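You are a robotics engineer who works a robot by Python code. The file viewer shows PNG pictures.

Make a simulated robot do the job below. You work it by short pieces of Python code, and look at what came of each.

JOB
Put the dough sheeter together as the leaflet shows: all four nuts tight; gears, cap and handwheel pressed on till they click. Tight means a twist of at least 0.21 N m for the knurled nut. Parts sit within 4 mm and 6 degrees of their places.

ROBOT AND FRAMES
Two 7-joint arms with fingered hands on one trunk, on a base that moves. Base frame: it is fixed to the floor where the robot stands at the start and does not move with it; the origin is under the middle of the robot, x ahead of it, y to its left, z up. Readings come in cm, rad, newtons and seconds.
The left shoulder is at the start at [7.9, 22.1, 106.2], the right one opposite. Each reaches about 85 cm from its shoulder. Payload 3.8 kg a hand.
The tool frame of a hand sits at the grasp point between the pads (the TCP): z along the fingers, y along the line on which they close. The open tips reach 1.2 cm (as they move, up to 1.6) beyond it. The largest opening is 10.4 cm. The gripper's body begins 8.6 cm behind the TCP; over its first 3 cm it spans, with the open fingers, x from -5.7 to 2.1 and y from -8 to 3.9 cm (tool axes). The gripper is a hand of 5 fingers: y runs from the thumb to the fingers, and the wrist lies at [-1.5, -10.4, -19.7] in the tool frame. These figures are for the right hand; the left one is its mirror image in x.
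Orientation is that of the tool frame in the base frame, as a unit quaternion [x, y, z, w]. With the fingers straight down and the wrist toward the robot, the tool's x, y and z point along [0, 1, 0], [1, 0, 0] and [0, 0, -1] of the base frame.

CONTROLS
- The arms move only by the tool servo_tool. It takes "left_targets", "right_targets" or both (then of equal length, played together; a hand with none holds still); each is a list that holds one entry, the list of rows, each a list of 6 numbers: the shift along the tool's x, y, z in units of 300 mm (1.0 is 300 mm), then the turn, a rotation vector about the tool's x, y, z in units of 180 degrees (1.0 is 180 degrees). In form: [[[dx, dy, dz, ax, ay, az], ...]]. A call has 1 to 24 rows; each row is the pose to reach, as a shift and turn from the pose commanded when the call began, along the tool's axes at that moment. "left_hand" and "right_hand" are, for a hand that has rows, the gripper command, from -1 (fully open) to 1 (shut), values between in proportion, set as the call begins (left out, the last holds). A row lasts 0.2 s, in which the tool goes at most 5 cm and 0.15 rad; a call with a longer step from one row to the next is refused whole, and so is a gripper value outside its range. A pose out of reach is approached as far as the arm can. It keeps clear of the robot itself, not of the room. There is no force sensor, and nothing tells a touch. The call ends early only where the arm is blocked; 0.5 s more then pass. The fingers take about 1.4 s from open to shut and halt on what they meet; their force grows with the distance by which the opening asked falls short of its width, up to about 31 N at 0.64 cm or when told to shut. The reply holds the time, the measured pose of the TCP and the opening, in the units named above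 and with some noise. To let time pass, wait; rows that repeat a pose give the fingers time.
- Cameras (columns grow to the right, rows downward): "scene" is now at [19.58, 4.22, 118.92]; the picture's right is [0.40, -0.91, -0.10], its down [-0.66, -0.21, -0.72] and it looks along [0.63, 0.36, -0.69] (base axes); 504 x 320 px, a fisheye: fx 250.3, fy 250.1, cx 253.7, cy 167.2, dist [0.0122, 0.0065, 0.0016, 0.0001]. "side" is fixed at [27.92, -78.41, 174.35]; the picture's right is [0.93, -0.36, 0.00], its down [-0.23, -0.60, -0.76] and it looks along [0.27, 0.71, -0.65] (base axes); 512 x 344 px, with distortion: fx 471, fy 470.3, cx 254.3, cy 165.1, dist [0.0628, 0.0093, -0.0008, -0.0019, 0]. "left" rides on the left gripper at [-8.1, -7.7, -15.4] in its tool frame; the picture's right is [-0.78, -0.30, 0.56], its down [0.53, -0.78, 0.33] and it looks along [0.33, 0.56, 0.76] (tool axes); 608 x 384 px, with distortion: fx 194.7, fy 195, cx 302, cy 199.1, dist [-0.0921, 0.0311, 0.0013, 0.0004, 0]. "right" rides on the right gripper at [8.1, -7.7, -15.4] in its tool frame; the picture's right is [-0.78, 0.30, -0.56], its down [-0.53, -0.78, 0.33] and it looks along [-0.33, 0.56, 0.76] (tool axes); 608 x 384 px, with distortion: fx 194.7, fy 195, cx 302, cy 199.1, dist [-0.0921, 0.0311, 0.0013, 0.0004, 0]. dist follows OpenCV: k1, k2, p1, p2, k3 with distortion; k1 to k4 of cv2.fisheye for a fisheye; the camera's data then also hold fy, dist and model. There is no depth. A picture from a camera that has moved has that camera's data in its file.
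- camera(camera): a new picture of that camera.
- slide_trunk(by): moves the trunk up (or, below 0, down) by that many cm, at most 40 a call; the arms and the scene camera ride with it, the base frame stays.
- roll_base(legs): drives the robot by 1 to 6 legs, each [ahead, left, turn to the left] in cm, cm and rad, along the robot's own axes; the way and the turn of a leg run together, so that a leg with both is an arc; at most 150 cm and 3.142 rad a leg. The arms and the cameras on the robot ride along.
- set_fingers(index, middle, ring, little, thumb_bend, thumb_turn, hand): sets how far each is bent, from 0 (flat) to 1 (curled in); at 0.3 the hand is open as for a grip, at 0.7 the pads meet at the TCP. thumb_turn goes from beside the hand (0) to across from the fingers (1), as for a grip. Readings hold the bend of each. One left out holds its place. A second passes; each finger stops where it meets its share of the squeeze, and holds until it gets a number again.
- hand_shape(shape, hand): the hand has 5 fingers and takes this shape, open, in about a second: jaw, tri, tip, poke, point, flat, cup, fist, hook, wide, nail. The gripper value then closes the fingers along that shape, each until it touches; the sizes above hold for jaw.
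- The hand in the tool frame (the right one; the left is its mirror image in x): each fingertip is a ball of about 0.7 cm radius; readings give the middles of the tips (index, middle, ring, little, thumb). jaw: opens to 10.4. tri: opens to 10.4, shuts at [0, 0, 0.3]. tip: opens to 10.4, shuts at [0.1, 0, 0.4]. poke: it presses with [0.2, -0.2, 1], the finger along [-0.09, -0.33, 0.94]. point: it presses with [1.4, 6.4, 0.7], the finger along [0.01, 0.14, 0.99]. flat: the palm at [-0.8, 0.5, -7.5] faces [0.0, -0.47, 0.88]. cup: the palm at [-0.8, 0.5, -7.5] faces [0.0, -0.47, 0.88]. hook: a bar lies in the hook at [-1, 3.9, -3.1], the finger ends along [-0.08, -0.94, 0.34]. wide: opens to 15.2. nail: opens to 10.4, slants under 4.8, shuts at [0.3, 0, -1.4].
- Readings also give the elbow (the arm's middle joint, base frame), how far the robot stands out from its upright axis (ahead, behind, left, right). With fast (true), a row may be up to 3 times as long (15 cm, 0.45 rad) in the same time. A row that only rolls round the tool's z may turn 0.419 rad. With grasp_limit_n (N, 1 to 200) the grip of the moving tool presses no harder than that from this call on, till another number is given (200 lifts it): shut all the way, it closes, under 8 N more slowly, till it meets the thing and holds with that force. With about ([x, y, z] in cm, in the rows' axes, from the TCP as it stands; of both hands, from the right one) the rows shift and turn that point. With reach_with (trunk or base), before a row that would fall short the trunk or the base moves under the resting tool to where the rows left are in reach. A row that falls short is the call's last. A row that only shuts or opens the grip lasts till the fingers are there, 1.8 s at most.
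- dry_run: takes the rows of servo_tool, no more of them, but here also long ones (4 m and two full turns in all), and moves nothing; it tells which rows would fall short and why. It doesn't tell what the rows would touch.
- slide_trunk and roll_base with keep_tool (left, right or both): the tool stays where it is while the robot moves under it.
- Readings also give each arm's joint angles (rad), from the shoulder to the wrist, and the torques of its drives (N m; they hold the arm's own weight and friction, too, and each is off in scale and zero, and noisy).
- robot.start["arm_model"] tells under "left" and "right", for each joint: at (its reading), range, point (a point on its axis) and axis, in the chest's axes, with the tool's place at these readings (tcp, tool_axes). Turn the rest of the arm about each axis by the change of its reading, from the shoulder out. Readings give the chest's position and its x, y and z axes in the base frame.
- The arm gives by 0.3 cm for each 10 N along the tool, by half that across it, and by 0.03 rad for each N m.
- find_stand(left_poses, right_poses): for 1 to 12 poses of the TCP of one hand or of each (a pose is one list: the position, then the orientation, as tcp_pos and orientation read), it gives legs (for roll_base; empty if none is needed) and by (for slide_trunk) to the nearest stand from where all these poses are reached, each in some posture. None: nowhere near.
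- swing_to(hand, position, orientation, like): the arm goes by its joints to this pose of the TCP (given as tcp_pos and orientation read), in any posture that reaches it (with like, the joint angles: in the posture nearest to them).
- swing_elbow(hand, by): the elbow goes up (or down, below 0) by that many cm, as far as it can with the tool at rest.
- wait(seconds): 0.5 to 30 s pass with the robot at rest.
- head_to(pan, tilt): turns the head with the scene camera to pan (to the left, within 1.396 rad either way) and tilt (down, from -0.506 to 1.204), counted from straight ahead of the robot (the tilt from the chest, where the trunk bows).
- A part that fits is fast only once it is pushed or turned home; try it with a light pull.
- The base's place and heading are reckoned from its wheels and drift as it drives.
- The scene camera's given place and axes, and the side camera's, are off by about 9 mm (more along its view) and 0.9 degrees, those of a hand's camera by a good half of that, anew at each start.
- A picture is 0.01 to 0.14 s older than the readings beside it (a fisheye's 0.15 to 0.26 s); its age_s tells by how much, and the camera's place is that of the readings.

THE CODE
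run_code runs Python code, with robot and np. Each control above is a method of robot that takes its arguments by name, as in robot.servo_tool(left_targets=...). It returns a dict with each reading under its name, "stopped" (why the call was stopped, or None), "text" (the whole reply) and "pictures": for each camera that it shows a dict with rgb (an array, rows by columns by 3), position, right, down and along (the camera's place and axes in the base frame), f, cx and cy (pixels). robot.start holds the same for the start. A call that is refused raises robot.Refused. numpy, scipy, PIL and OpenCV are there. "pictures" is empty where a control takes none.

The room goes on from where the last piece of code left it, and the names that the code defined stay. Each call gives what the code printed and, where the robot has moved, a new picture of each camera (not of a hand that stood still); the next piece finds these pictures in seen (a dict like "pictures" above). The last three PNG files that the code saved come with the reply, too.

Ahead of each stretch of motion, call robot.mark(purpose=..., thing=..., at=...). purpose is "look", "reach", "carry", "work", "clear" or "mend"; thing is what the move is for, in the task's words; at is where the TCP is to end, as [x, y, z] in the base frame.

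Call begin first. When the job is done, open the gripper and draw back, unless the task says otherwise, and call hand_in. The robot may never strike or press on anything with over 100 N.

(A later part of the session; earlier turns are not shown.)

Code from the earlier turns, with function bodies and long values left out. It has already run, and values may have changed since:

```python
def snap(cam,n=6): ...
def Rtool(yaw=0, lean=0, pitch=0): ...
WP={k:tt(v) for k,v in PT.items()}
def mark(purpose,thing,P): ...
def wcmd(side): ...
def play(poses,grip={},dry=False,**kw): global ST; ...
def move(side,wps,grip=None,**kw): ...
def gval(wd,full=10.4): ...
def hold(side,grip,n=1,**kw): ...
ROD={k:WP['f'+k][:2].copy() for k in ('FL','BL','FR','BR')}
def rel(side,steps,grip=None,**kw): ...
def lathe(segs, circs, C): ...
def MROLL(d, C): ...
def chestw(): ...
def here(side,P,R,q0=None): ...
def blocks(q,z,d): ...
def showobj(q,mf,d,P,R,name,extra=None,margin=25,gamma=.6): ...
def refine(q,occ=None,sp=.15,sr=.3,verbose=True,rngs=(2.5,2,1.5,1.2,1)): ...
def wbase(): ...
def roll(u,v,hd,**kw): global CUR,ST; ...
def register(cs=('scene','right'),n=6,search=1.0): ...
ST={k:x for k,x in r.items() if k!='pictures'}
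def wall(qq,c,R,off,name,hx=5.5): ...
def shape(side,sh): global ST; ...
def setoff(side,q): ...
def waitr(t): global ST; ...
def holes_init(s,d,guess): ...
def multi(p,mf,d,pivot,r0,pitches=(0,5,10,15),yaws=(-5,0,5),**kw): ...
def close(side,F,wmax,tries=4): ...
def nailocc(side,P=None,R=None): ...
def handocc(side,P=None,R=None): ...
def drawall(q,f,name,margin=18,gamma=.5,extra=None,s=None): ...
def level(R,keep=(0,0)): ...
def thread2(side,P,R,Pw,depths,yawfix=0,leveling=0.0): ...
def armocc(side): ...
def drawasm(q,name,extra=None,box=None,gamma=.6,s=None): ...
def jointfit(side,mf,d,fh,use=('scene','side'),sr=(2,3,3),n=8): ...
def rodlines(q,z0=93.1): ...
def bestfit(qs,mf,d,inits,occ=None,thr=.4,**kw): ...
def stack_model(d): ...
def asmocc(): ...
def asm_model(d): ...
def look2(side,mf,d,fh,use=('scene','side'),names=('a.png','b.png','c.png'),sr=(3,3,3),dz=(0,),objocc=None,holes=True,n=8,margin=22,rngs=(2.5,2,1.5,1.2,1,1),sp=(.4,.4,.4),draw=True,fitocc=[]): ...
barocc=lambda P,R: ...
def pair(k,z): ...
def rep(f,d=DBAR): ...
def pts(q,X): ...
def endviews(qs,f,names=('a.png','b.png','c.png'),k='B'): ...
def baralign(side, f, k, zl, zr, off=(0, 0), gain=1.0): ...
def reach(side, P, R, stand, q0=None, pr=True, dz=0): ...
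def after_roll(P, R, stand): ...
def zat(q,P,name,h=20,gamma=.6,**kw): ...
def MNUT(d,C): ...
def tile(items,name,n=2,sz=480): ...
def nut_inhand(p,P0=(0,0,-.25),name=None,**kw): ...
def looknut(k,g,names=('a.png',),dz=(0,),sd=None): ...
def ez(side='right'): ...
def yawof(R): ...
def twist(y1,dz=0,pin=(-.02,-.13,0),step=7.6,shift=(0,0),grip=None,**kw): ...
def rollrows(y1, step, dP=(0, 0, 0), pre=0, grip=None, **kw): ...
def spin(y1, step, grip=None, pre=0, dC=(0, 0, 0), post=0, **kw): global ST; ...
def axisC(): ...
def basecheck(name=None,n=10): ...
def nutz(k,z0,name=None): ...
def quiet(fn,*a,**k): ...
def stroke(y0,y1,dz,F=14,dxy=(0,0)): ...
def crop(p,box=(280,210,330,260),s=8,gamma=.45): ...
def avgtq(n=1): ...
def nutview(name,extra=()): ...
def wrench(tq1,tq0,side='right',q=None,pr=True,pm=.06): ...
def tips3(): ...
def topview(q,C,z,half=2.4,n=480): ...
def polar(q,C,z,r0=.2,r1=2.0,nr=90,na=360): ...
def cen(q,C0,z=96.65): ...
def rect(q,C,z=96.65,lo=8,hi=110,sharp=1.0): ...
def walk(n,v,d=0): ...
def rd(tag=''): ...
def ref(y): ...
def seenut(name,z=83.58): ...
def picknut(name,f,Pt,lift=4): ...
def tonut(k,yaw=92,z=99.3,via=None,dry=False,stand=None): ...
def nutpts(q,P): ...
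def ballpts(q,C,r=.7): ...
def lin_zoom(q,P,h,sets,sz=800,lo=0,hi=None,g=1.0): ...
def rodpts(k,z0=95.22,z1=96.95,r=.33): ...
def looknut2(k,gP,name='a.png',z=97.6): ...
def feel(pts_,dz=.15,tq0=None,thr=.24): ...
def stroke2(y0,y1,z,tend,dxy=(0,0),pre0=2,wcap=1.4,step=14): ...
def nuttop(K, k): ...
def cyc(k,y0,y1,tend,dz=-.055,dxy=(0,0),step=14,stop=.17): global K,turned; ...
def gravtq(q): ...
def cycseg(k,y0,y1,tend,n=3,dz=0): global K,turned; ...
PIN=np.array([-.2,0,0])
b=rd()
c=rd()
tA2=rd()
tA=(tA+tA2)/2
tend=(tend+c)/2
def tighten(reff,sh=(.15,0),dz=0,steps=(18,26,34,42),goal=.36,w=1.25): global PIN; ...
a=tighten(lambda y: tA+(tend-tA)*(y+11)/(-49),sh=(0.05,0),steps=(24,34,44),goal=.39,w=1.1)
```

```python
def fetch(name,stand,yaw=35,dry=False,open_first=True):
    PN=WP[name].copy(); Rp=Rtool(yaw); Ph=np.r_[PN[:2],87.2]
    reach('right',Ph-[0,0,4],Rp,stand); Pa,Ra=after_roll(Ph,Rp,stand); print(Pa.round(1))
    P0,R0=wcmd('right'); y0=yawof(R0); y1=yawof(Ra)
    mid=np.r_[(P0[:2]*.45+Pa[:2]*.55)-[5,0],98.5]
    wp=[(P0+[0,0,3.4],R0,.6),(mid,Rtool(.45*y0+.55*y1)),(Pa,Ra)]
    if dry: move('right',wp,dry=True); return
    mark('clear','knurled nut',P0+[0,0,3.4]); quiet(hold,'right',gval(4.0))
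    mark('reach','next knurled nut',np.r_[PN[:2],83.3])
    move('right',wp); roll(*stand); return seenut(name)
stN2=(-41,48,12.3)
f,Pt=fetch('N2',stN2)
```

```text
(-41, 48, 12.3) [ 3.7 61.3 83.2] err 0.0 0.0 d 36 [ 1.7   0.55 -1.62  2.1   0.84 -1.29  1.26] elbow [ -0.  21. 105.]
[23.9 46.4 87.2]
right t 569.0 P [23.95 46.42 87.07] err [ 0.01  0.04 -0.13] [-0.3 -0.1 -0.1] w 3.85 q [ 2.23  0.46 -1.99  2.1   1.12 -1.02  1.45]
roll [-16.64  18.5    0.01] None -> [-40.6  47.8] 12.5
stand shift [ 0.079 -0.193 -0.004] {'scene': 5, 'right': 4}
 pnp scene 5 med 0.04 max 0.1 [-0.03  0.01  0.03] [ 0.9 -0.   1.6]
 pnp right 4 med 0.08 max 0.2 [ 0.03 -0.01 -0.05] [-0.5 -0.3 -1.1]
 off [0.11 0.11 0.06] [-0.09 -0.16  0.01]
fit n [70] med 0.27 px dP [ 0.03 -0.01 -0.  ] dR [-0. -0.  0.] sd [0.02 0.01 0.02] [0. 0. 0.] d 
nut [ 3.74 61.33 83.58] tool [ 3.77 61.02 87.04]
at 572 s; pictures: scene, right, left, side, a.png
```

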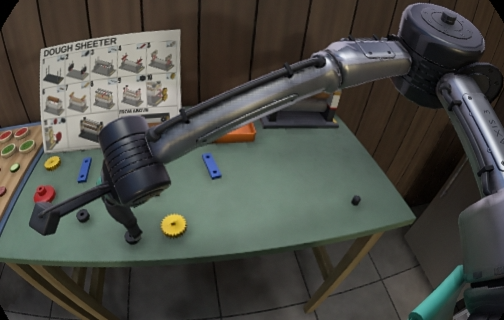

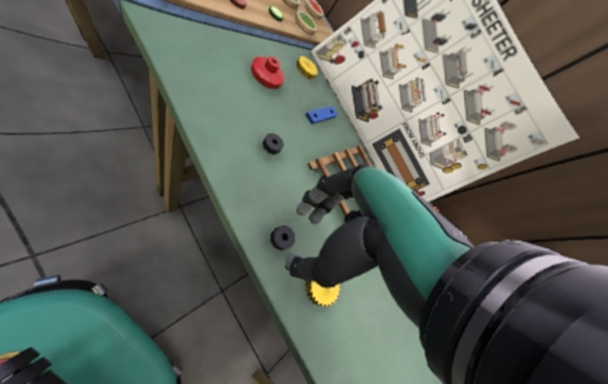

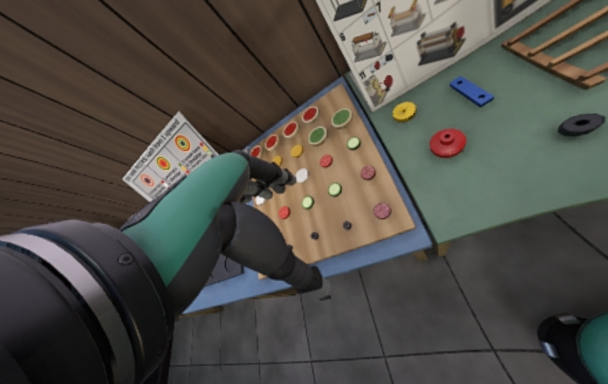

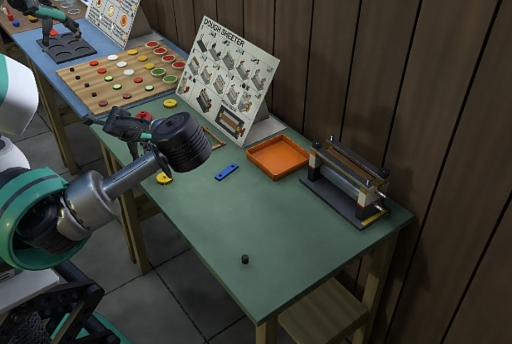

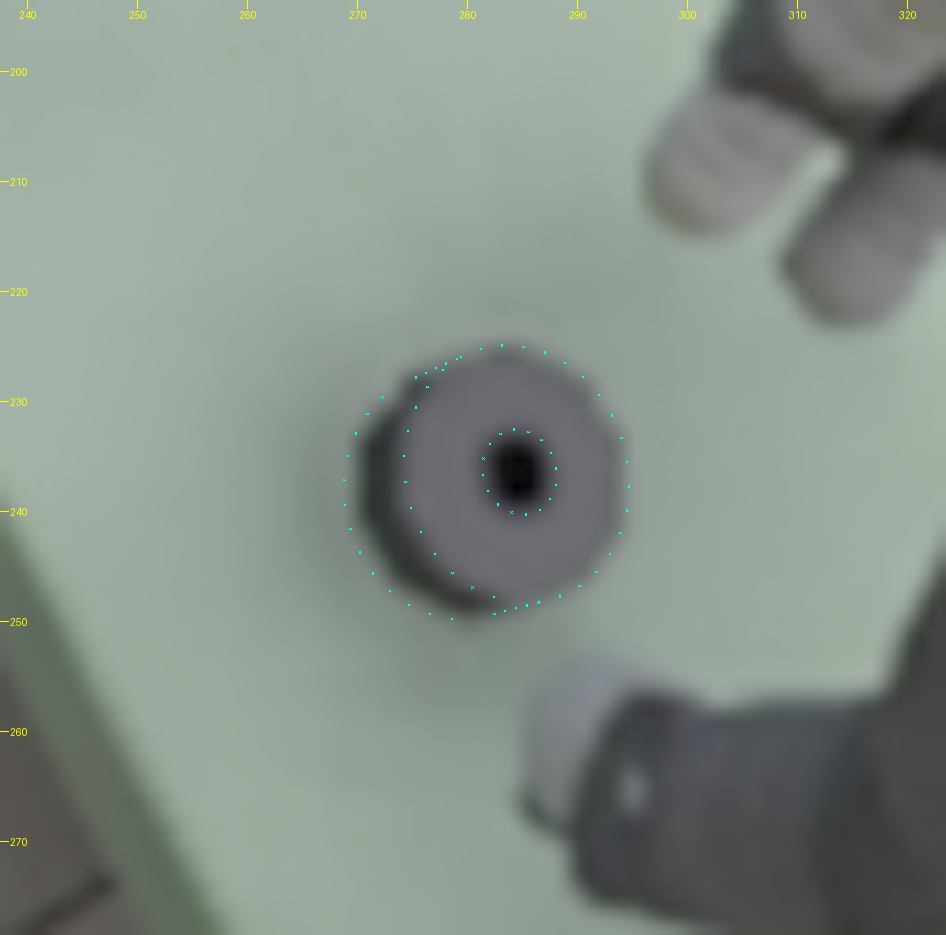

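```python
NEXT='BL'; gN=picknut('N2',f,Pt)
```

```text
right t 572.8 P [ 3.94 61.18 83.3 ] err [ 0.24 -0.09  0.03] [ 0.2  0.  -0. ] w 3.85 q [ 2.15  0.42 -2.03  2.08  1.   -1.    1.51]
right t 574.5 P [ 3.94 61.19 83.33] err [ 0.23 -0.09  0.06] [ 0.  0. -0.] w 1.58 q [ 2.15  0.43 -2.03  2.08  1.   -1.    1.51]
[[0.91, 1.49, 0.5], [-0.91, 1.48, 0.41], [-2.56, -0.7, -6.12], [-3.56, -0.81, -6.62], [0.04, -1.87, 0.28]]
right t 575.6 P [ 3.85 61.12 87.23] err [ 0.14 -0.16 -0.04] [ 0. -0. -0.] w 1.53 q [ 2.23  0.45 -1.98  2.1   1.13 -1.02  1.44]
[[1.01, 1.46, 0.53], [-0.91, 1.48, 0.41], [0.04, -1.87, 0.28]]
fit n [42] med 0.29 px dP [ 0.08 -0.05 -0.02] dR [-1.5  3.3  0. ] sd [0.05 0.05 0.1 ] [1.8 1.2 0. ] d 
 nut in tool [ 0.08 -0.08 -0.2 ] [-1.5  3.3  0. ]
at 576 s; pictures: scene, right, side, a.png
```

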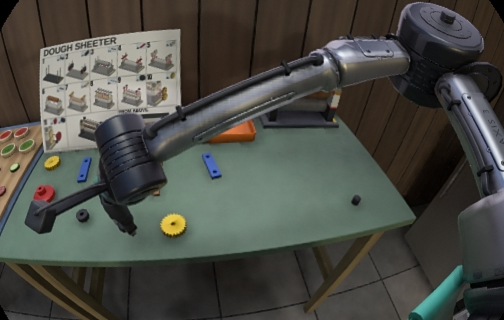

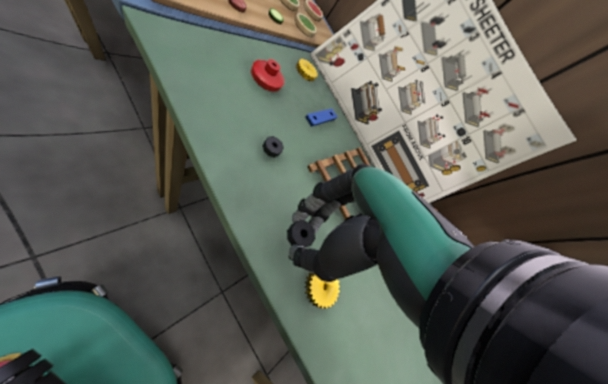

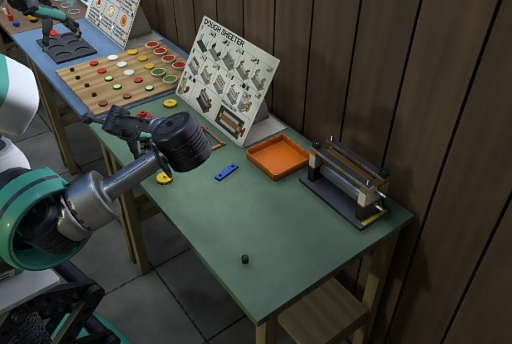

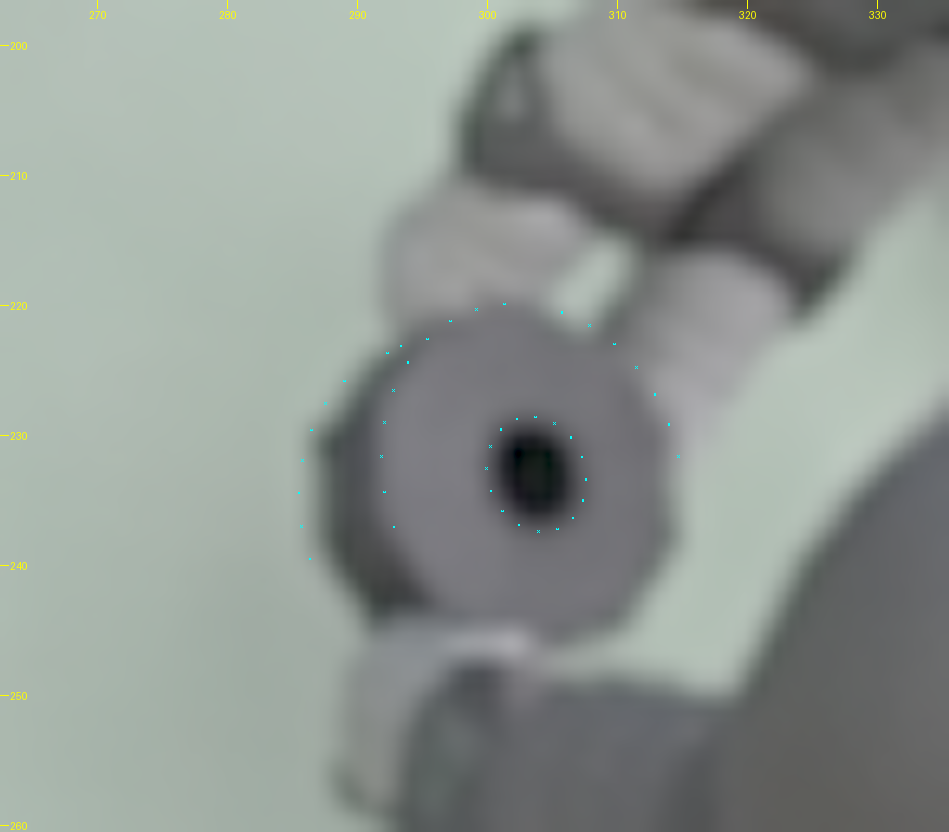

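```python
tonut('BL',yaw=95,z=99.0)
fh=nut_inhand(snap('right',10),gN['P']); K=looknut2('BL',gN['P']); t0=rd()
```

```text
(-20.5, 33.6, 11.7) [45.7 26.5 96. ] err 0.0 0.0 d 58 [ 1.75  0.63 -1.18  0.95  1.91 -1.56 -1.09] elbow [ 19.   4. 108.]
right t 578.6 P [26.08 41.26 98.97] err [ 0.29 -0.09 -0.03] [ 0.2  0.1 -0.2] w 1.64 q [ 2.    0.63 -1.59  0.9   2.24 -1.48 -1.15]
roll [ 16.56 -18.02  -0.01] None -> [-20.7  33.5] 12.0
stand shift [-0.294  0.232 -0.002] {'scene': 2, 'right': 3}
 pnp scene 3 med 0.03 max 0.1 [ 0.01 -0.09  0.04] [-0.1 -1.6 -0.2]
 pnp right 3 med 0.06 max 0.2 [-0.05  0.04 -0.  ] [-2.7 -1.1  0.4]
 off [-0.01 -0.02  0.02] [ 0.02 -0.2   0.07]
fit n [29] med 0.13 px dP [-0.05 -0.    0.02] dR [-1.6  2.   0. ] sd [0.06 0.06 0.1 ] [1.9 1.8 0. ] d 
 nut in tool [ 0.02 -0.08 -0.22] [-1.6  2.   0. ]
 true-cmd [-0.08 -0.07 -0.08] [ 0.02 -0.4   0.39] nut off [ 0.4   0.73 99.  ]
 581.1 y  96 z98.88 e[0. 0. 0.] w1.72 (0.85 1.48 0.44) (-0.91 1.48 0.41) (-0.08 -1.90 0.32) [20.38, -0.32, 8.31, -1.29, 0.93, 0.16, -0.04]
at 581 s; pictures: scene, right, left, side, a.png
```

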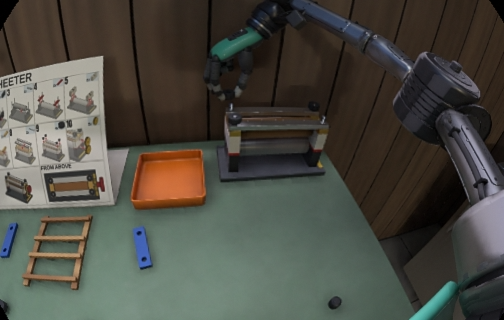

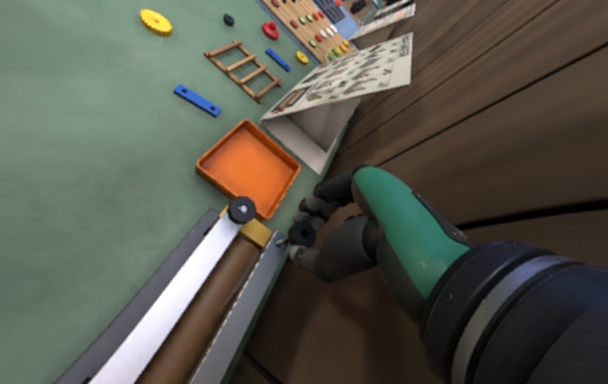

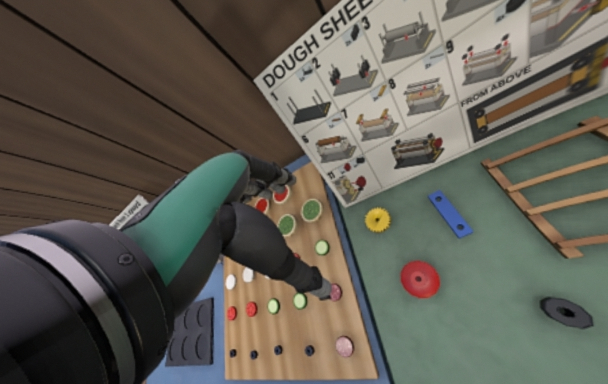

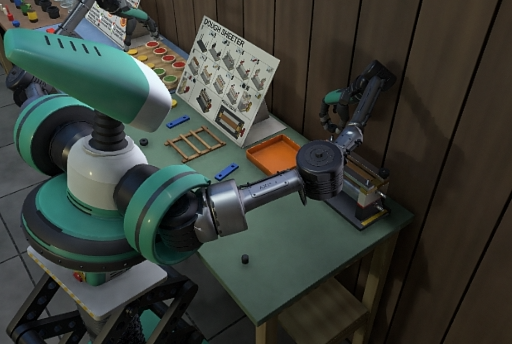

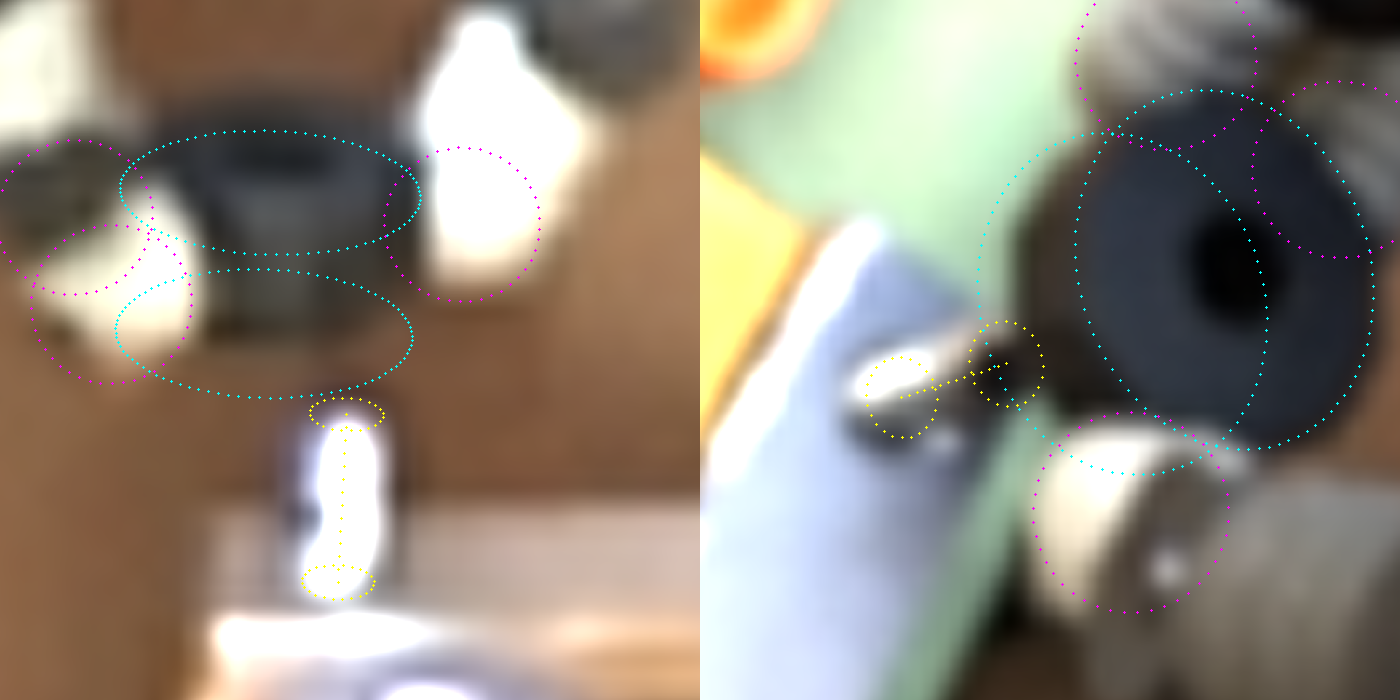

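```python
gN=dict(P=np.array([.04,-.1,-.27]))
rel('right',[(-.3,-.5,-.1),(-.45,-.75,-.3)]); K=looknut2('BL',gN['P']); t0=rd()
```

```text
right t 582.0 P [45.62 26.69 98.65] err [-0.15  0.1   0.07] [-0.  -0.1 -0. ] w 1.66 q [ 2.    0.67 -1.59  0.94  2.23 -1.48 -1.15]
 true-cmd [-0.11 -0.11  0.05] [-0.15 -0.46  0.19] nut off [-0.03 -0.08 98.9 ]
 582.0 y  96 z98.58 e[ 0.14  0.12 -0.07] w1.66 (0.85 1.48 0.44) (-0.91 1.48 0.41) (-0.08 -1.90 0.32) [19.65, -0.72, 8.4, -1.22, 0.88, 0.22, -0.04]
at 582 s; pictures: scene, right, side, a.png
```

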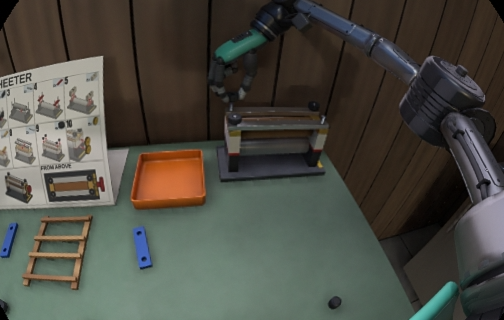

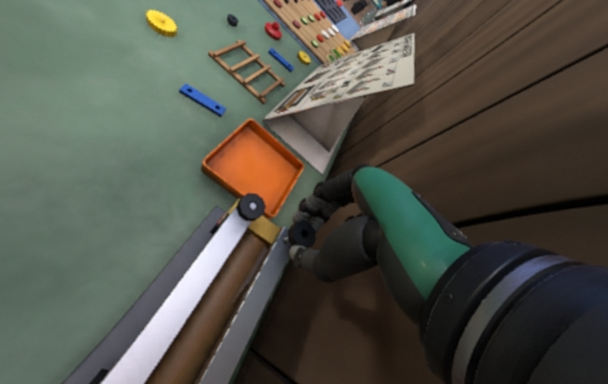

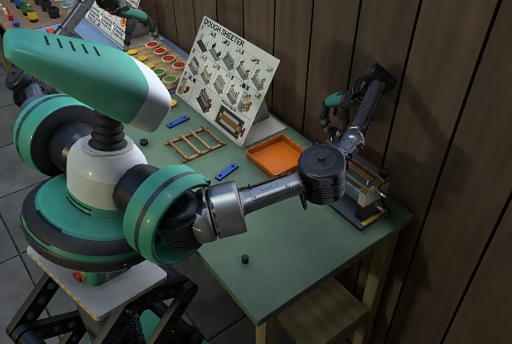

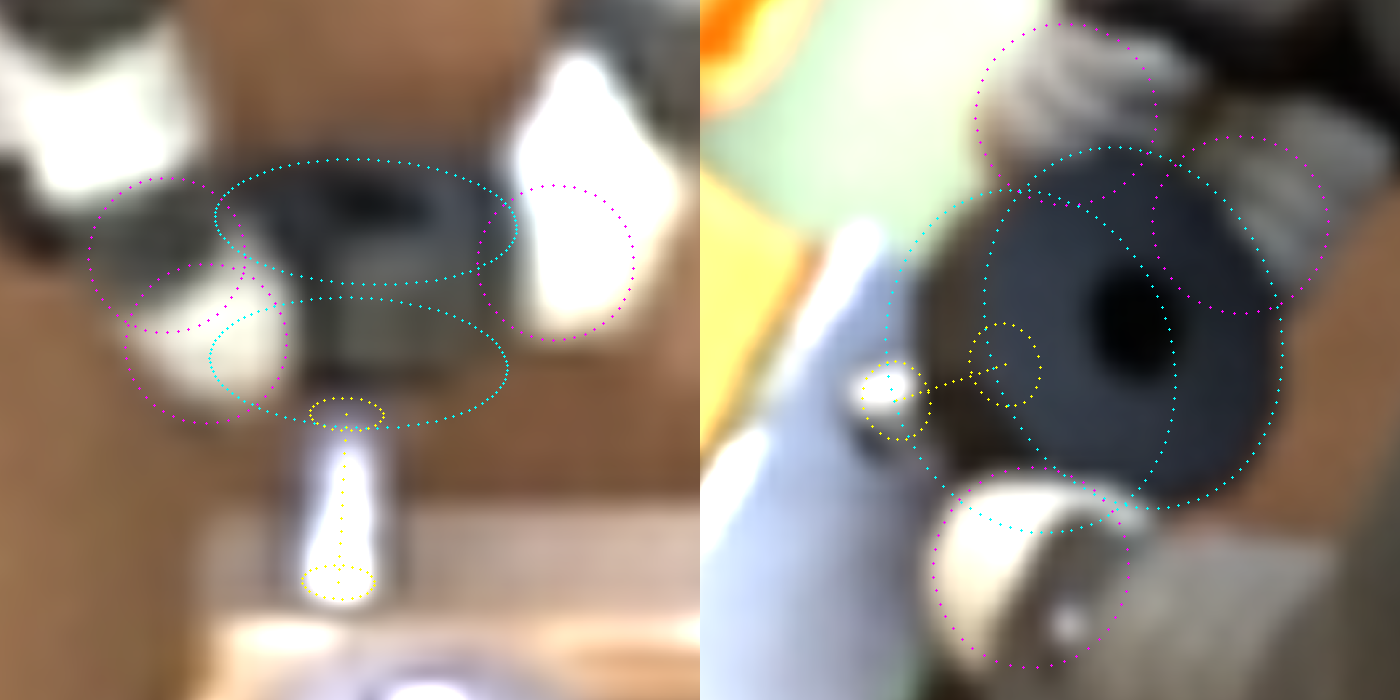

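```python
rel('right',[(0,.06,-.35),(0,.06,-.65),(0,.06,-.95)]); t1=rd(); x=wrench(t1,t0)
if x[2]<3 and ez()[2]<.25:
    P0,R0=wcmd('right'); quiet(play,{'right':[(np.r_[P0[:2],z],R0) for z in (97.25,96.95,96.75)]}); t2=rd(); wrench(t2,t0)
K=looknut2('BL',gN['P'])
```

```text
right t 583.0 P [45.57 26.77 97.95] err [-0.2   0.12  0.32] [ 0.2 -0.4 -0. ] w 1.38 q [ 1.98  0.67 -1.59  0.96  2.22 -1.46 -1.15]
 583.0 y  96 z97.63 e[ 0.19  0.14 -0.32] w1.38 (1.01 1.24 0.42) (-0.89 1.05 0.28) (-0.13 -1.70 0.27) [16.37, -0.39, 6.86, -0.33, 0.59, -0.19, 0.03]
  tool F [1.8 0.4 5.1] twist cw 0.06 +- 0.06 res [-0.4  1.   0.6  0.8  0.   0.2 -0. ]
 true-cmd [-0.14 -0.03  0.34] [ 0.02 -0.64  0.19] nut off [-0.06  0.06 98.24]
at 583 s; pictures: scene, right, side, a.png
```

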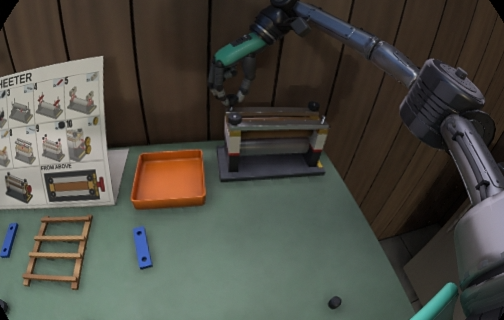

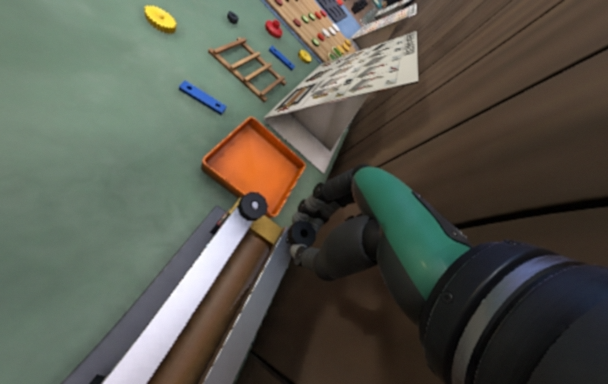

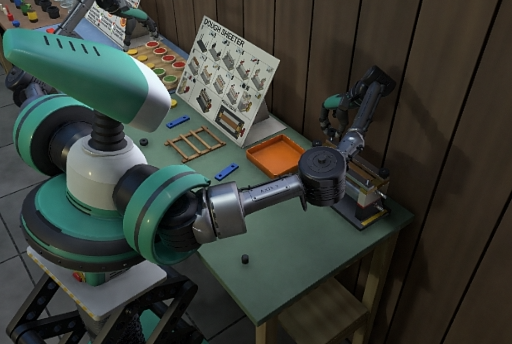

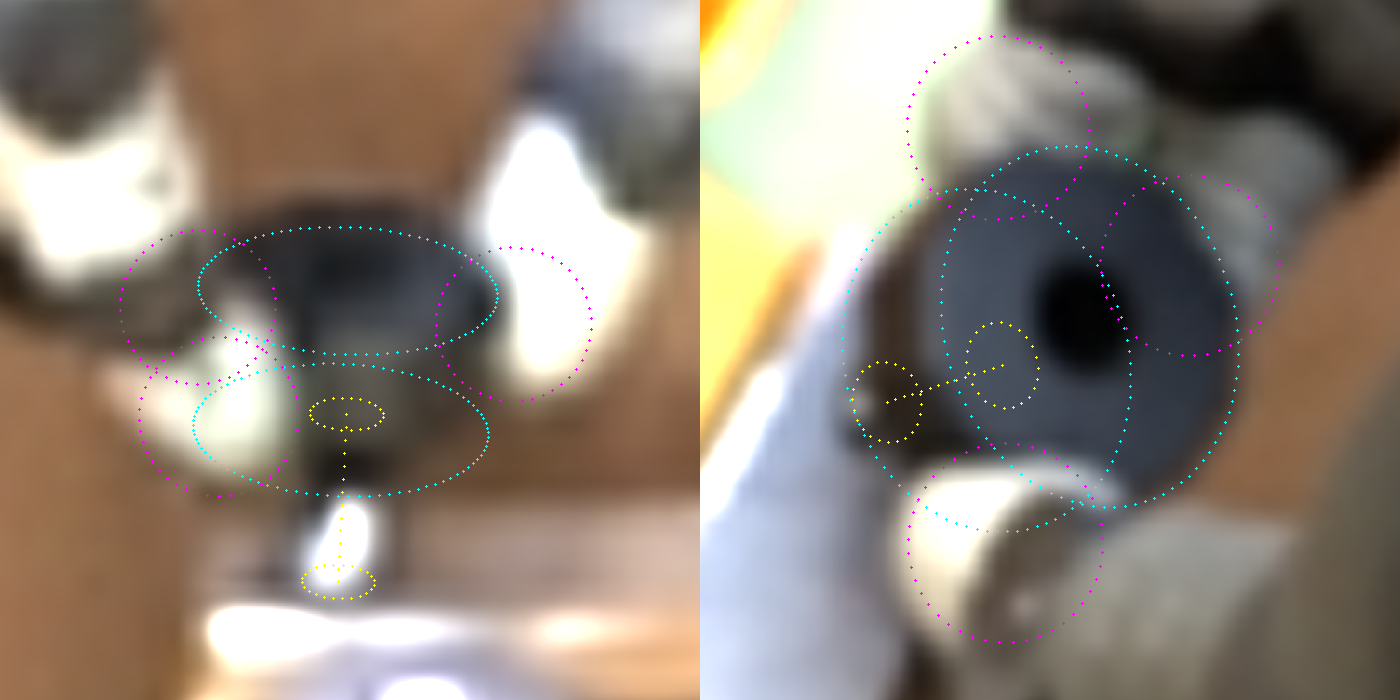

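```python
print(feel([(.2,-.03)],dz=0,tq0=t0))
K=looknut2('BL',gN['P'])
```

```text
(0.2, -0.03) 583.6 y  96 z97.63 e[ 0.19  0.18 -0.08] w1.29 (1.00 1.32 0.58) (-0.89 1.05 0.28) (-0.13 -1.70 0.27) [19.92, 0.09, 8.12, -1.76, 0.65, 0.05, -0.07]
  tool F [ 0.1 -1.7 -0.4] twist cw -0.02 +- 0.06 res [ 0.1 -0.1 -0.3 -0.3  0.1 -0.  -0. ]
True
 true-cmd [-0.17 -0.06  0.  ] [-0.   -0.3   0.43] nut off [ 0.1 -0.  97.9]
at 584 s; pictures: scene, right, side, a.png
```

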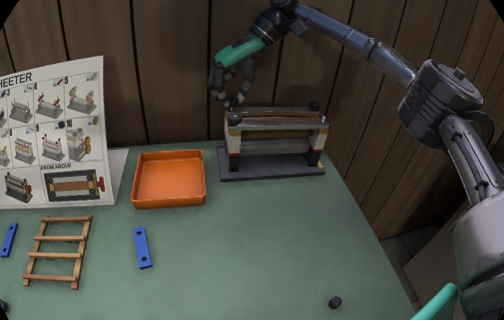

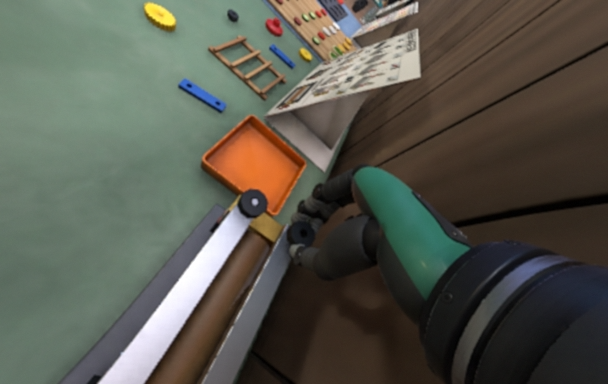

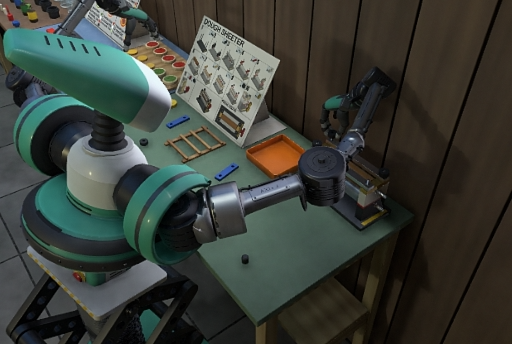

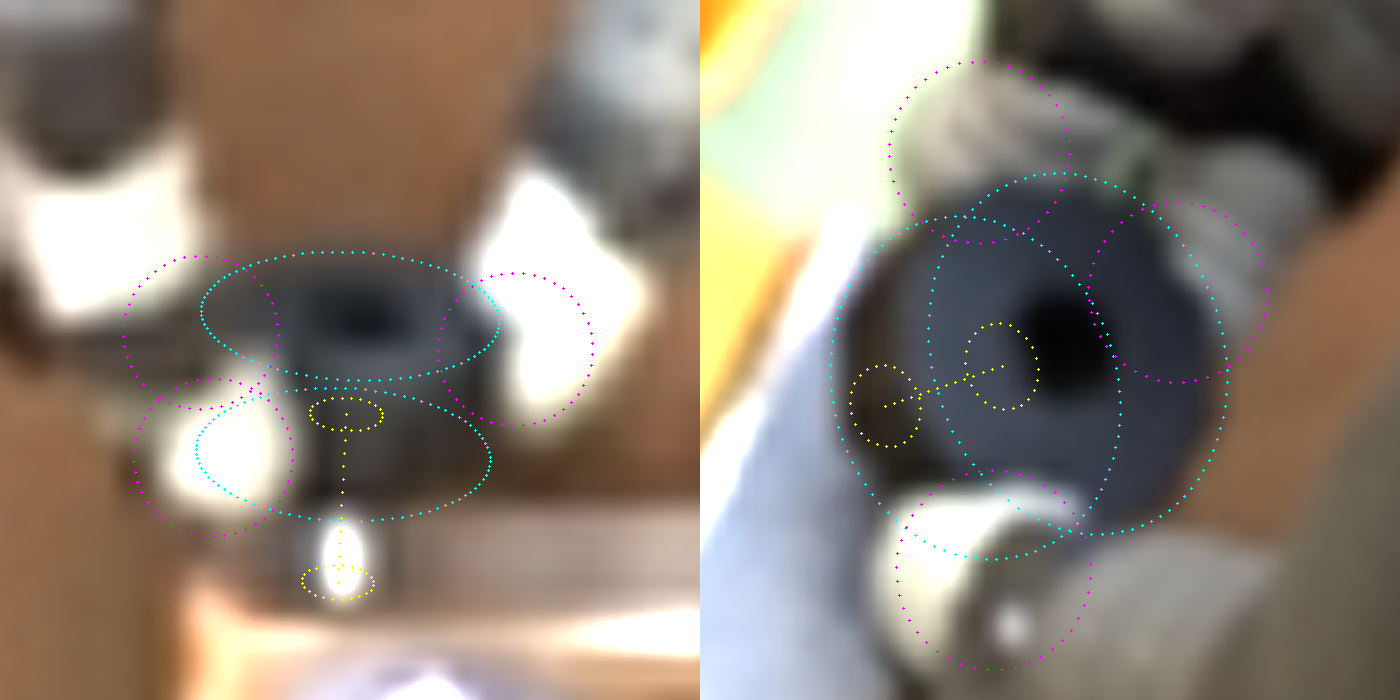

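```python
P0,R0=wcmd('right'); quiet(play,{'right':[(np.r_[P0[:2]+[.02,.02],z],R0) for z in (97.35,97.1,96.85)]}); t2=rd(); wrench(t2,t0)
K=looknut2('BL',gN['P'],z=97); print(wcmd('right')[0].round(2))
```

```text
584.5 y  96 z96.85 e[ 0.06  0.18 -0.21] w1.24 (1.00 1.32 0.58) (-0.81 1.18 0.44) (0.03 -1.68 0.25) [18.2, 0.99, 7.53, -1.52, 0.42, -0.28, -0.11]
  tool F [ 1.1 -2.6  1.7] twist cw -0.07 +- 0.06 res [-0.6  0.8  0.4  0.2  0.4  0.2 -0.1]
 true-cmd [-0.07 -0.06  0.28] [ 0.   -0.46  0.32] nut off [ 0.22  0.02 97.4 ]
[45.99 26.64 96.85]
at 585 s; pictures: scene, right, side, a.png
```

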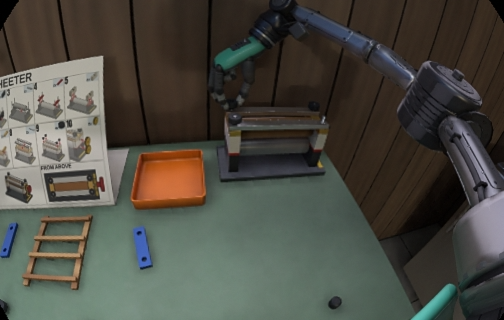

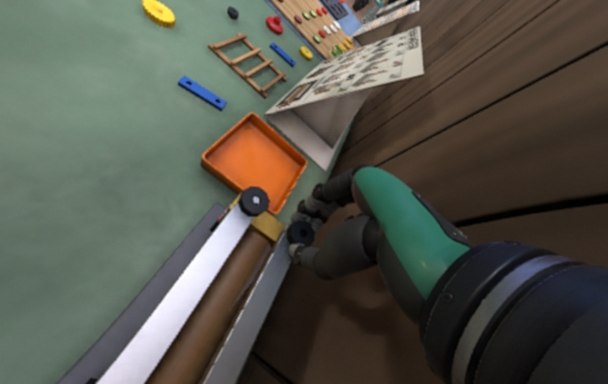

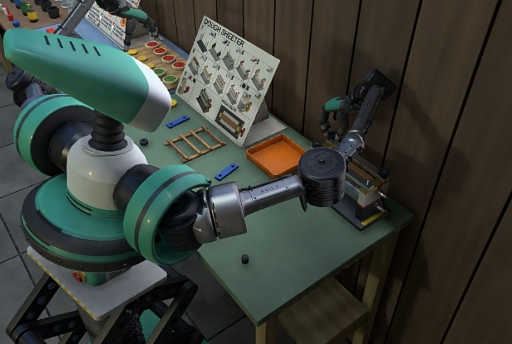

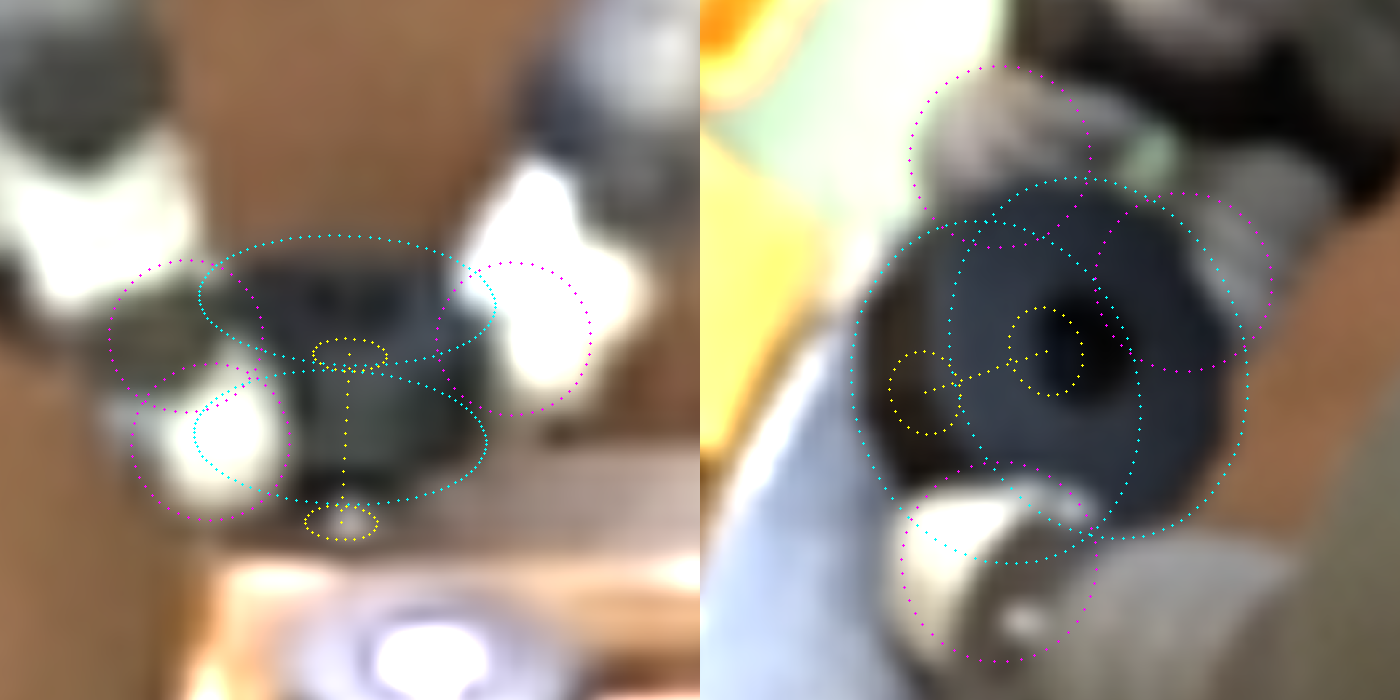

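```python
mark('work','back-left knurled nut',np.r_[ROD['BL'],96.5])
PIN=np.array([.08,-.02,0]); Y0,Y1=96,-55
quiet(spin,Y1,12,pre=1,dC=[-.1,0,-.17]); a=rd(); turned=Y0-Y1
quiet(hold,'right',gval(3.8)); tend=rd(); wrench(a,tend)
fa=nut_inhand(snap('right',8),(0,-.05,-.55))
quiet(spin,Y0,19,pre=1,dC=[0,0,.3]); rd()
fb=nut_inhand(snap('right',8),(0,-.05,-.25)); K=looknut2('BL',np.array([0,0,-.25]),z=96.8); f=nuttop(K,'BL')
```

```text
587.9 y -55 z96.68 e[-0.4   0.01 -0.28] w1.37 (0.87 1.27 0.44) (-0.93 1.18 0.36) (0.03 -1.77 0.28) [17.49, -1.52, 7.8, -3.66, -0.42, 0.38, 0.07]
 589.5 y -55 z96.68 e[-0.    0.02 -0.07] w3.88 (0.86 2.61 0.35) (-0.81 2.60 0.37) (-0.04 -2.70 0.39) [19.01, -0.08, 7.9, -3.61, -0.6, -0.33, -0.04]
  tool F [ 3.2 -0.7  2.9] twist cw 0.05 +- 0.06 res [-0.3 -1.1 -0.1 -0.9  0.  -0.2 -0.1]
fit n [25] med 0.28 px dP [ 0.03  0.05 -0.03] dR [ 0.4  0.8 -0. ] sd [0.07 0.08 0.1 ] [2.6 2.4 0. ] d 
 nut in tool [ 0.03 -0.1  -0.52] [ 0.4  0.8 -0. ]
 592.1 y  96 z96.98 e[ 0.09  0.06 -0.01] w3.88 (0.86 2.61 0.35) (-0.81 2.60 0.37) (-0.04 -2.70 0.39) [20.41, -0.95, 8.12, -0.82, 0.77, 0.3, 0.01]
fit n [54] med 0.18 px dP [ 0.12  0.05 -0.05] dR [0.7 3.3 0. ] sd [0.05 0.05 0.09] [1.6 1.4 0. ] d 
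 nut in tool [ 0.12 -0.1  -0.2 ] [0.7 3.3 0. ]
 true-cmd [-0.02 -0.08  0.11] [ 0.08 -0.37  0.4 ] nut off [ 0.21  0.11 97.34]
 nut top [45.69 26.42 97.33] in tool [ 0.19 -0.12 -0.25]
at 592 s; pictures: scene, right, side, a.png
```

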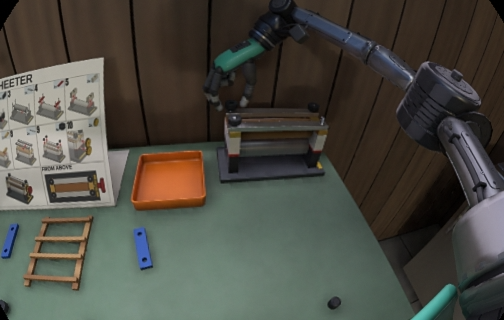

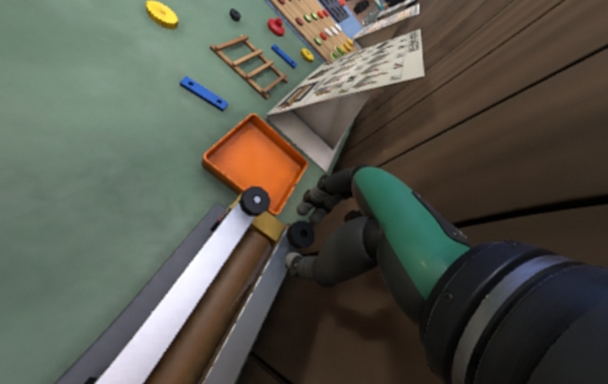

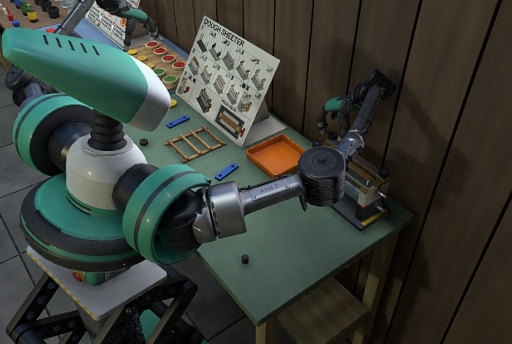

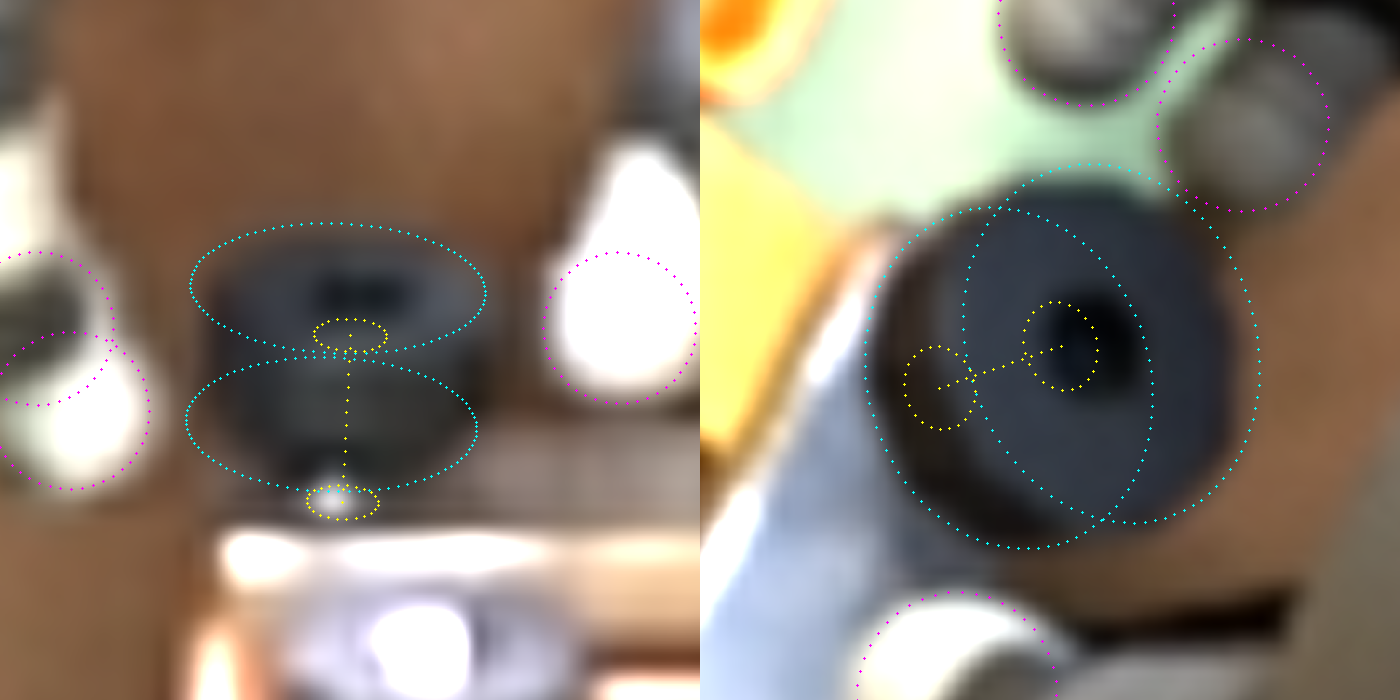

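```python
for i in range(3):
    if cyc('BL',Y0,Y1,tend,dz=-.055): break
```

```text
595.9 y -55 z96.98 e[-0.17 -0.17 -0.05] w2.12 (0.81 1.82 0.38) (-0.92 1.50 0.33) (-0.06 -1.78 0.27) [19.68, 0.07, 8.08, -5.24, -1.45, 0.32, 0.17]
  tool F [ 4.4  2.7 -0.5] twist cw 0.03 +- 0.06 res [-0.3 -0.4  0.1 -0.9  0.2 -0.1 -0.1]
 nut top [45.67 26.44 97.25] in tool [ 0.13 -0.16 -0.23]
   turned 302
 603.8 y -55 z96.93 e[-0.01 -0.07 -0.04] w2.07 (0.89 1.72 0.27) (-0.97 1.50 0.26) (-0.15 -1.81 0.34) [21.57, -0.23, 9.16, -5.6, -1.68, 0.01, 0.14]
  tool F [ 3.2  2.  -4.5] twist cw 0.01 +- 0.06 res [-0.6 -0.8  0.3 -0.9  0.  -0.3 -0.1]
 nut top [45.71 26.41 97.26] in tool [ 0.18 -0.14 -0.28]
   turned 453
 611.1 y -55 z96.87 e[ 0.04 -0.26  0.01] w2.11 (0.90 1.77 0.28) (-0.97 1.71 0.30) (-0.04 -1.75 0.29) [20.1, -0.12, 8.1, -5.6, -1.55, 0.09, 0.22]
  tool F [ 3.9  2.8 -1.6] twist cw 0.11 +- 0.06 res [-0.5 -1.1  0.1 -1.1  0.1 -0.3 -0.1]
 nut top [45.69 26.43 97.2 ] in tool [ 0.19 -0.08 -0.29]
   turned 604
at 615 s; pictures: scene, side, a.png
```

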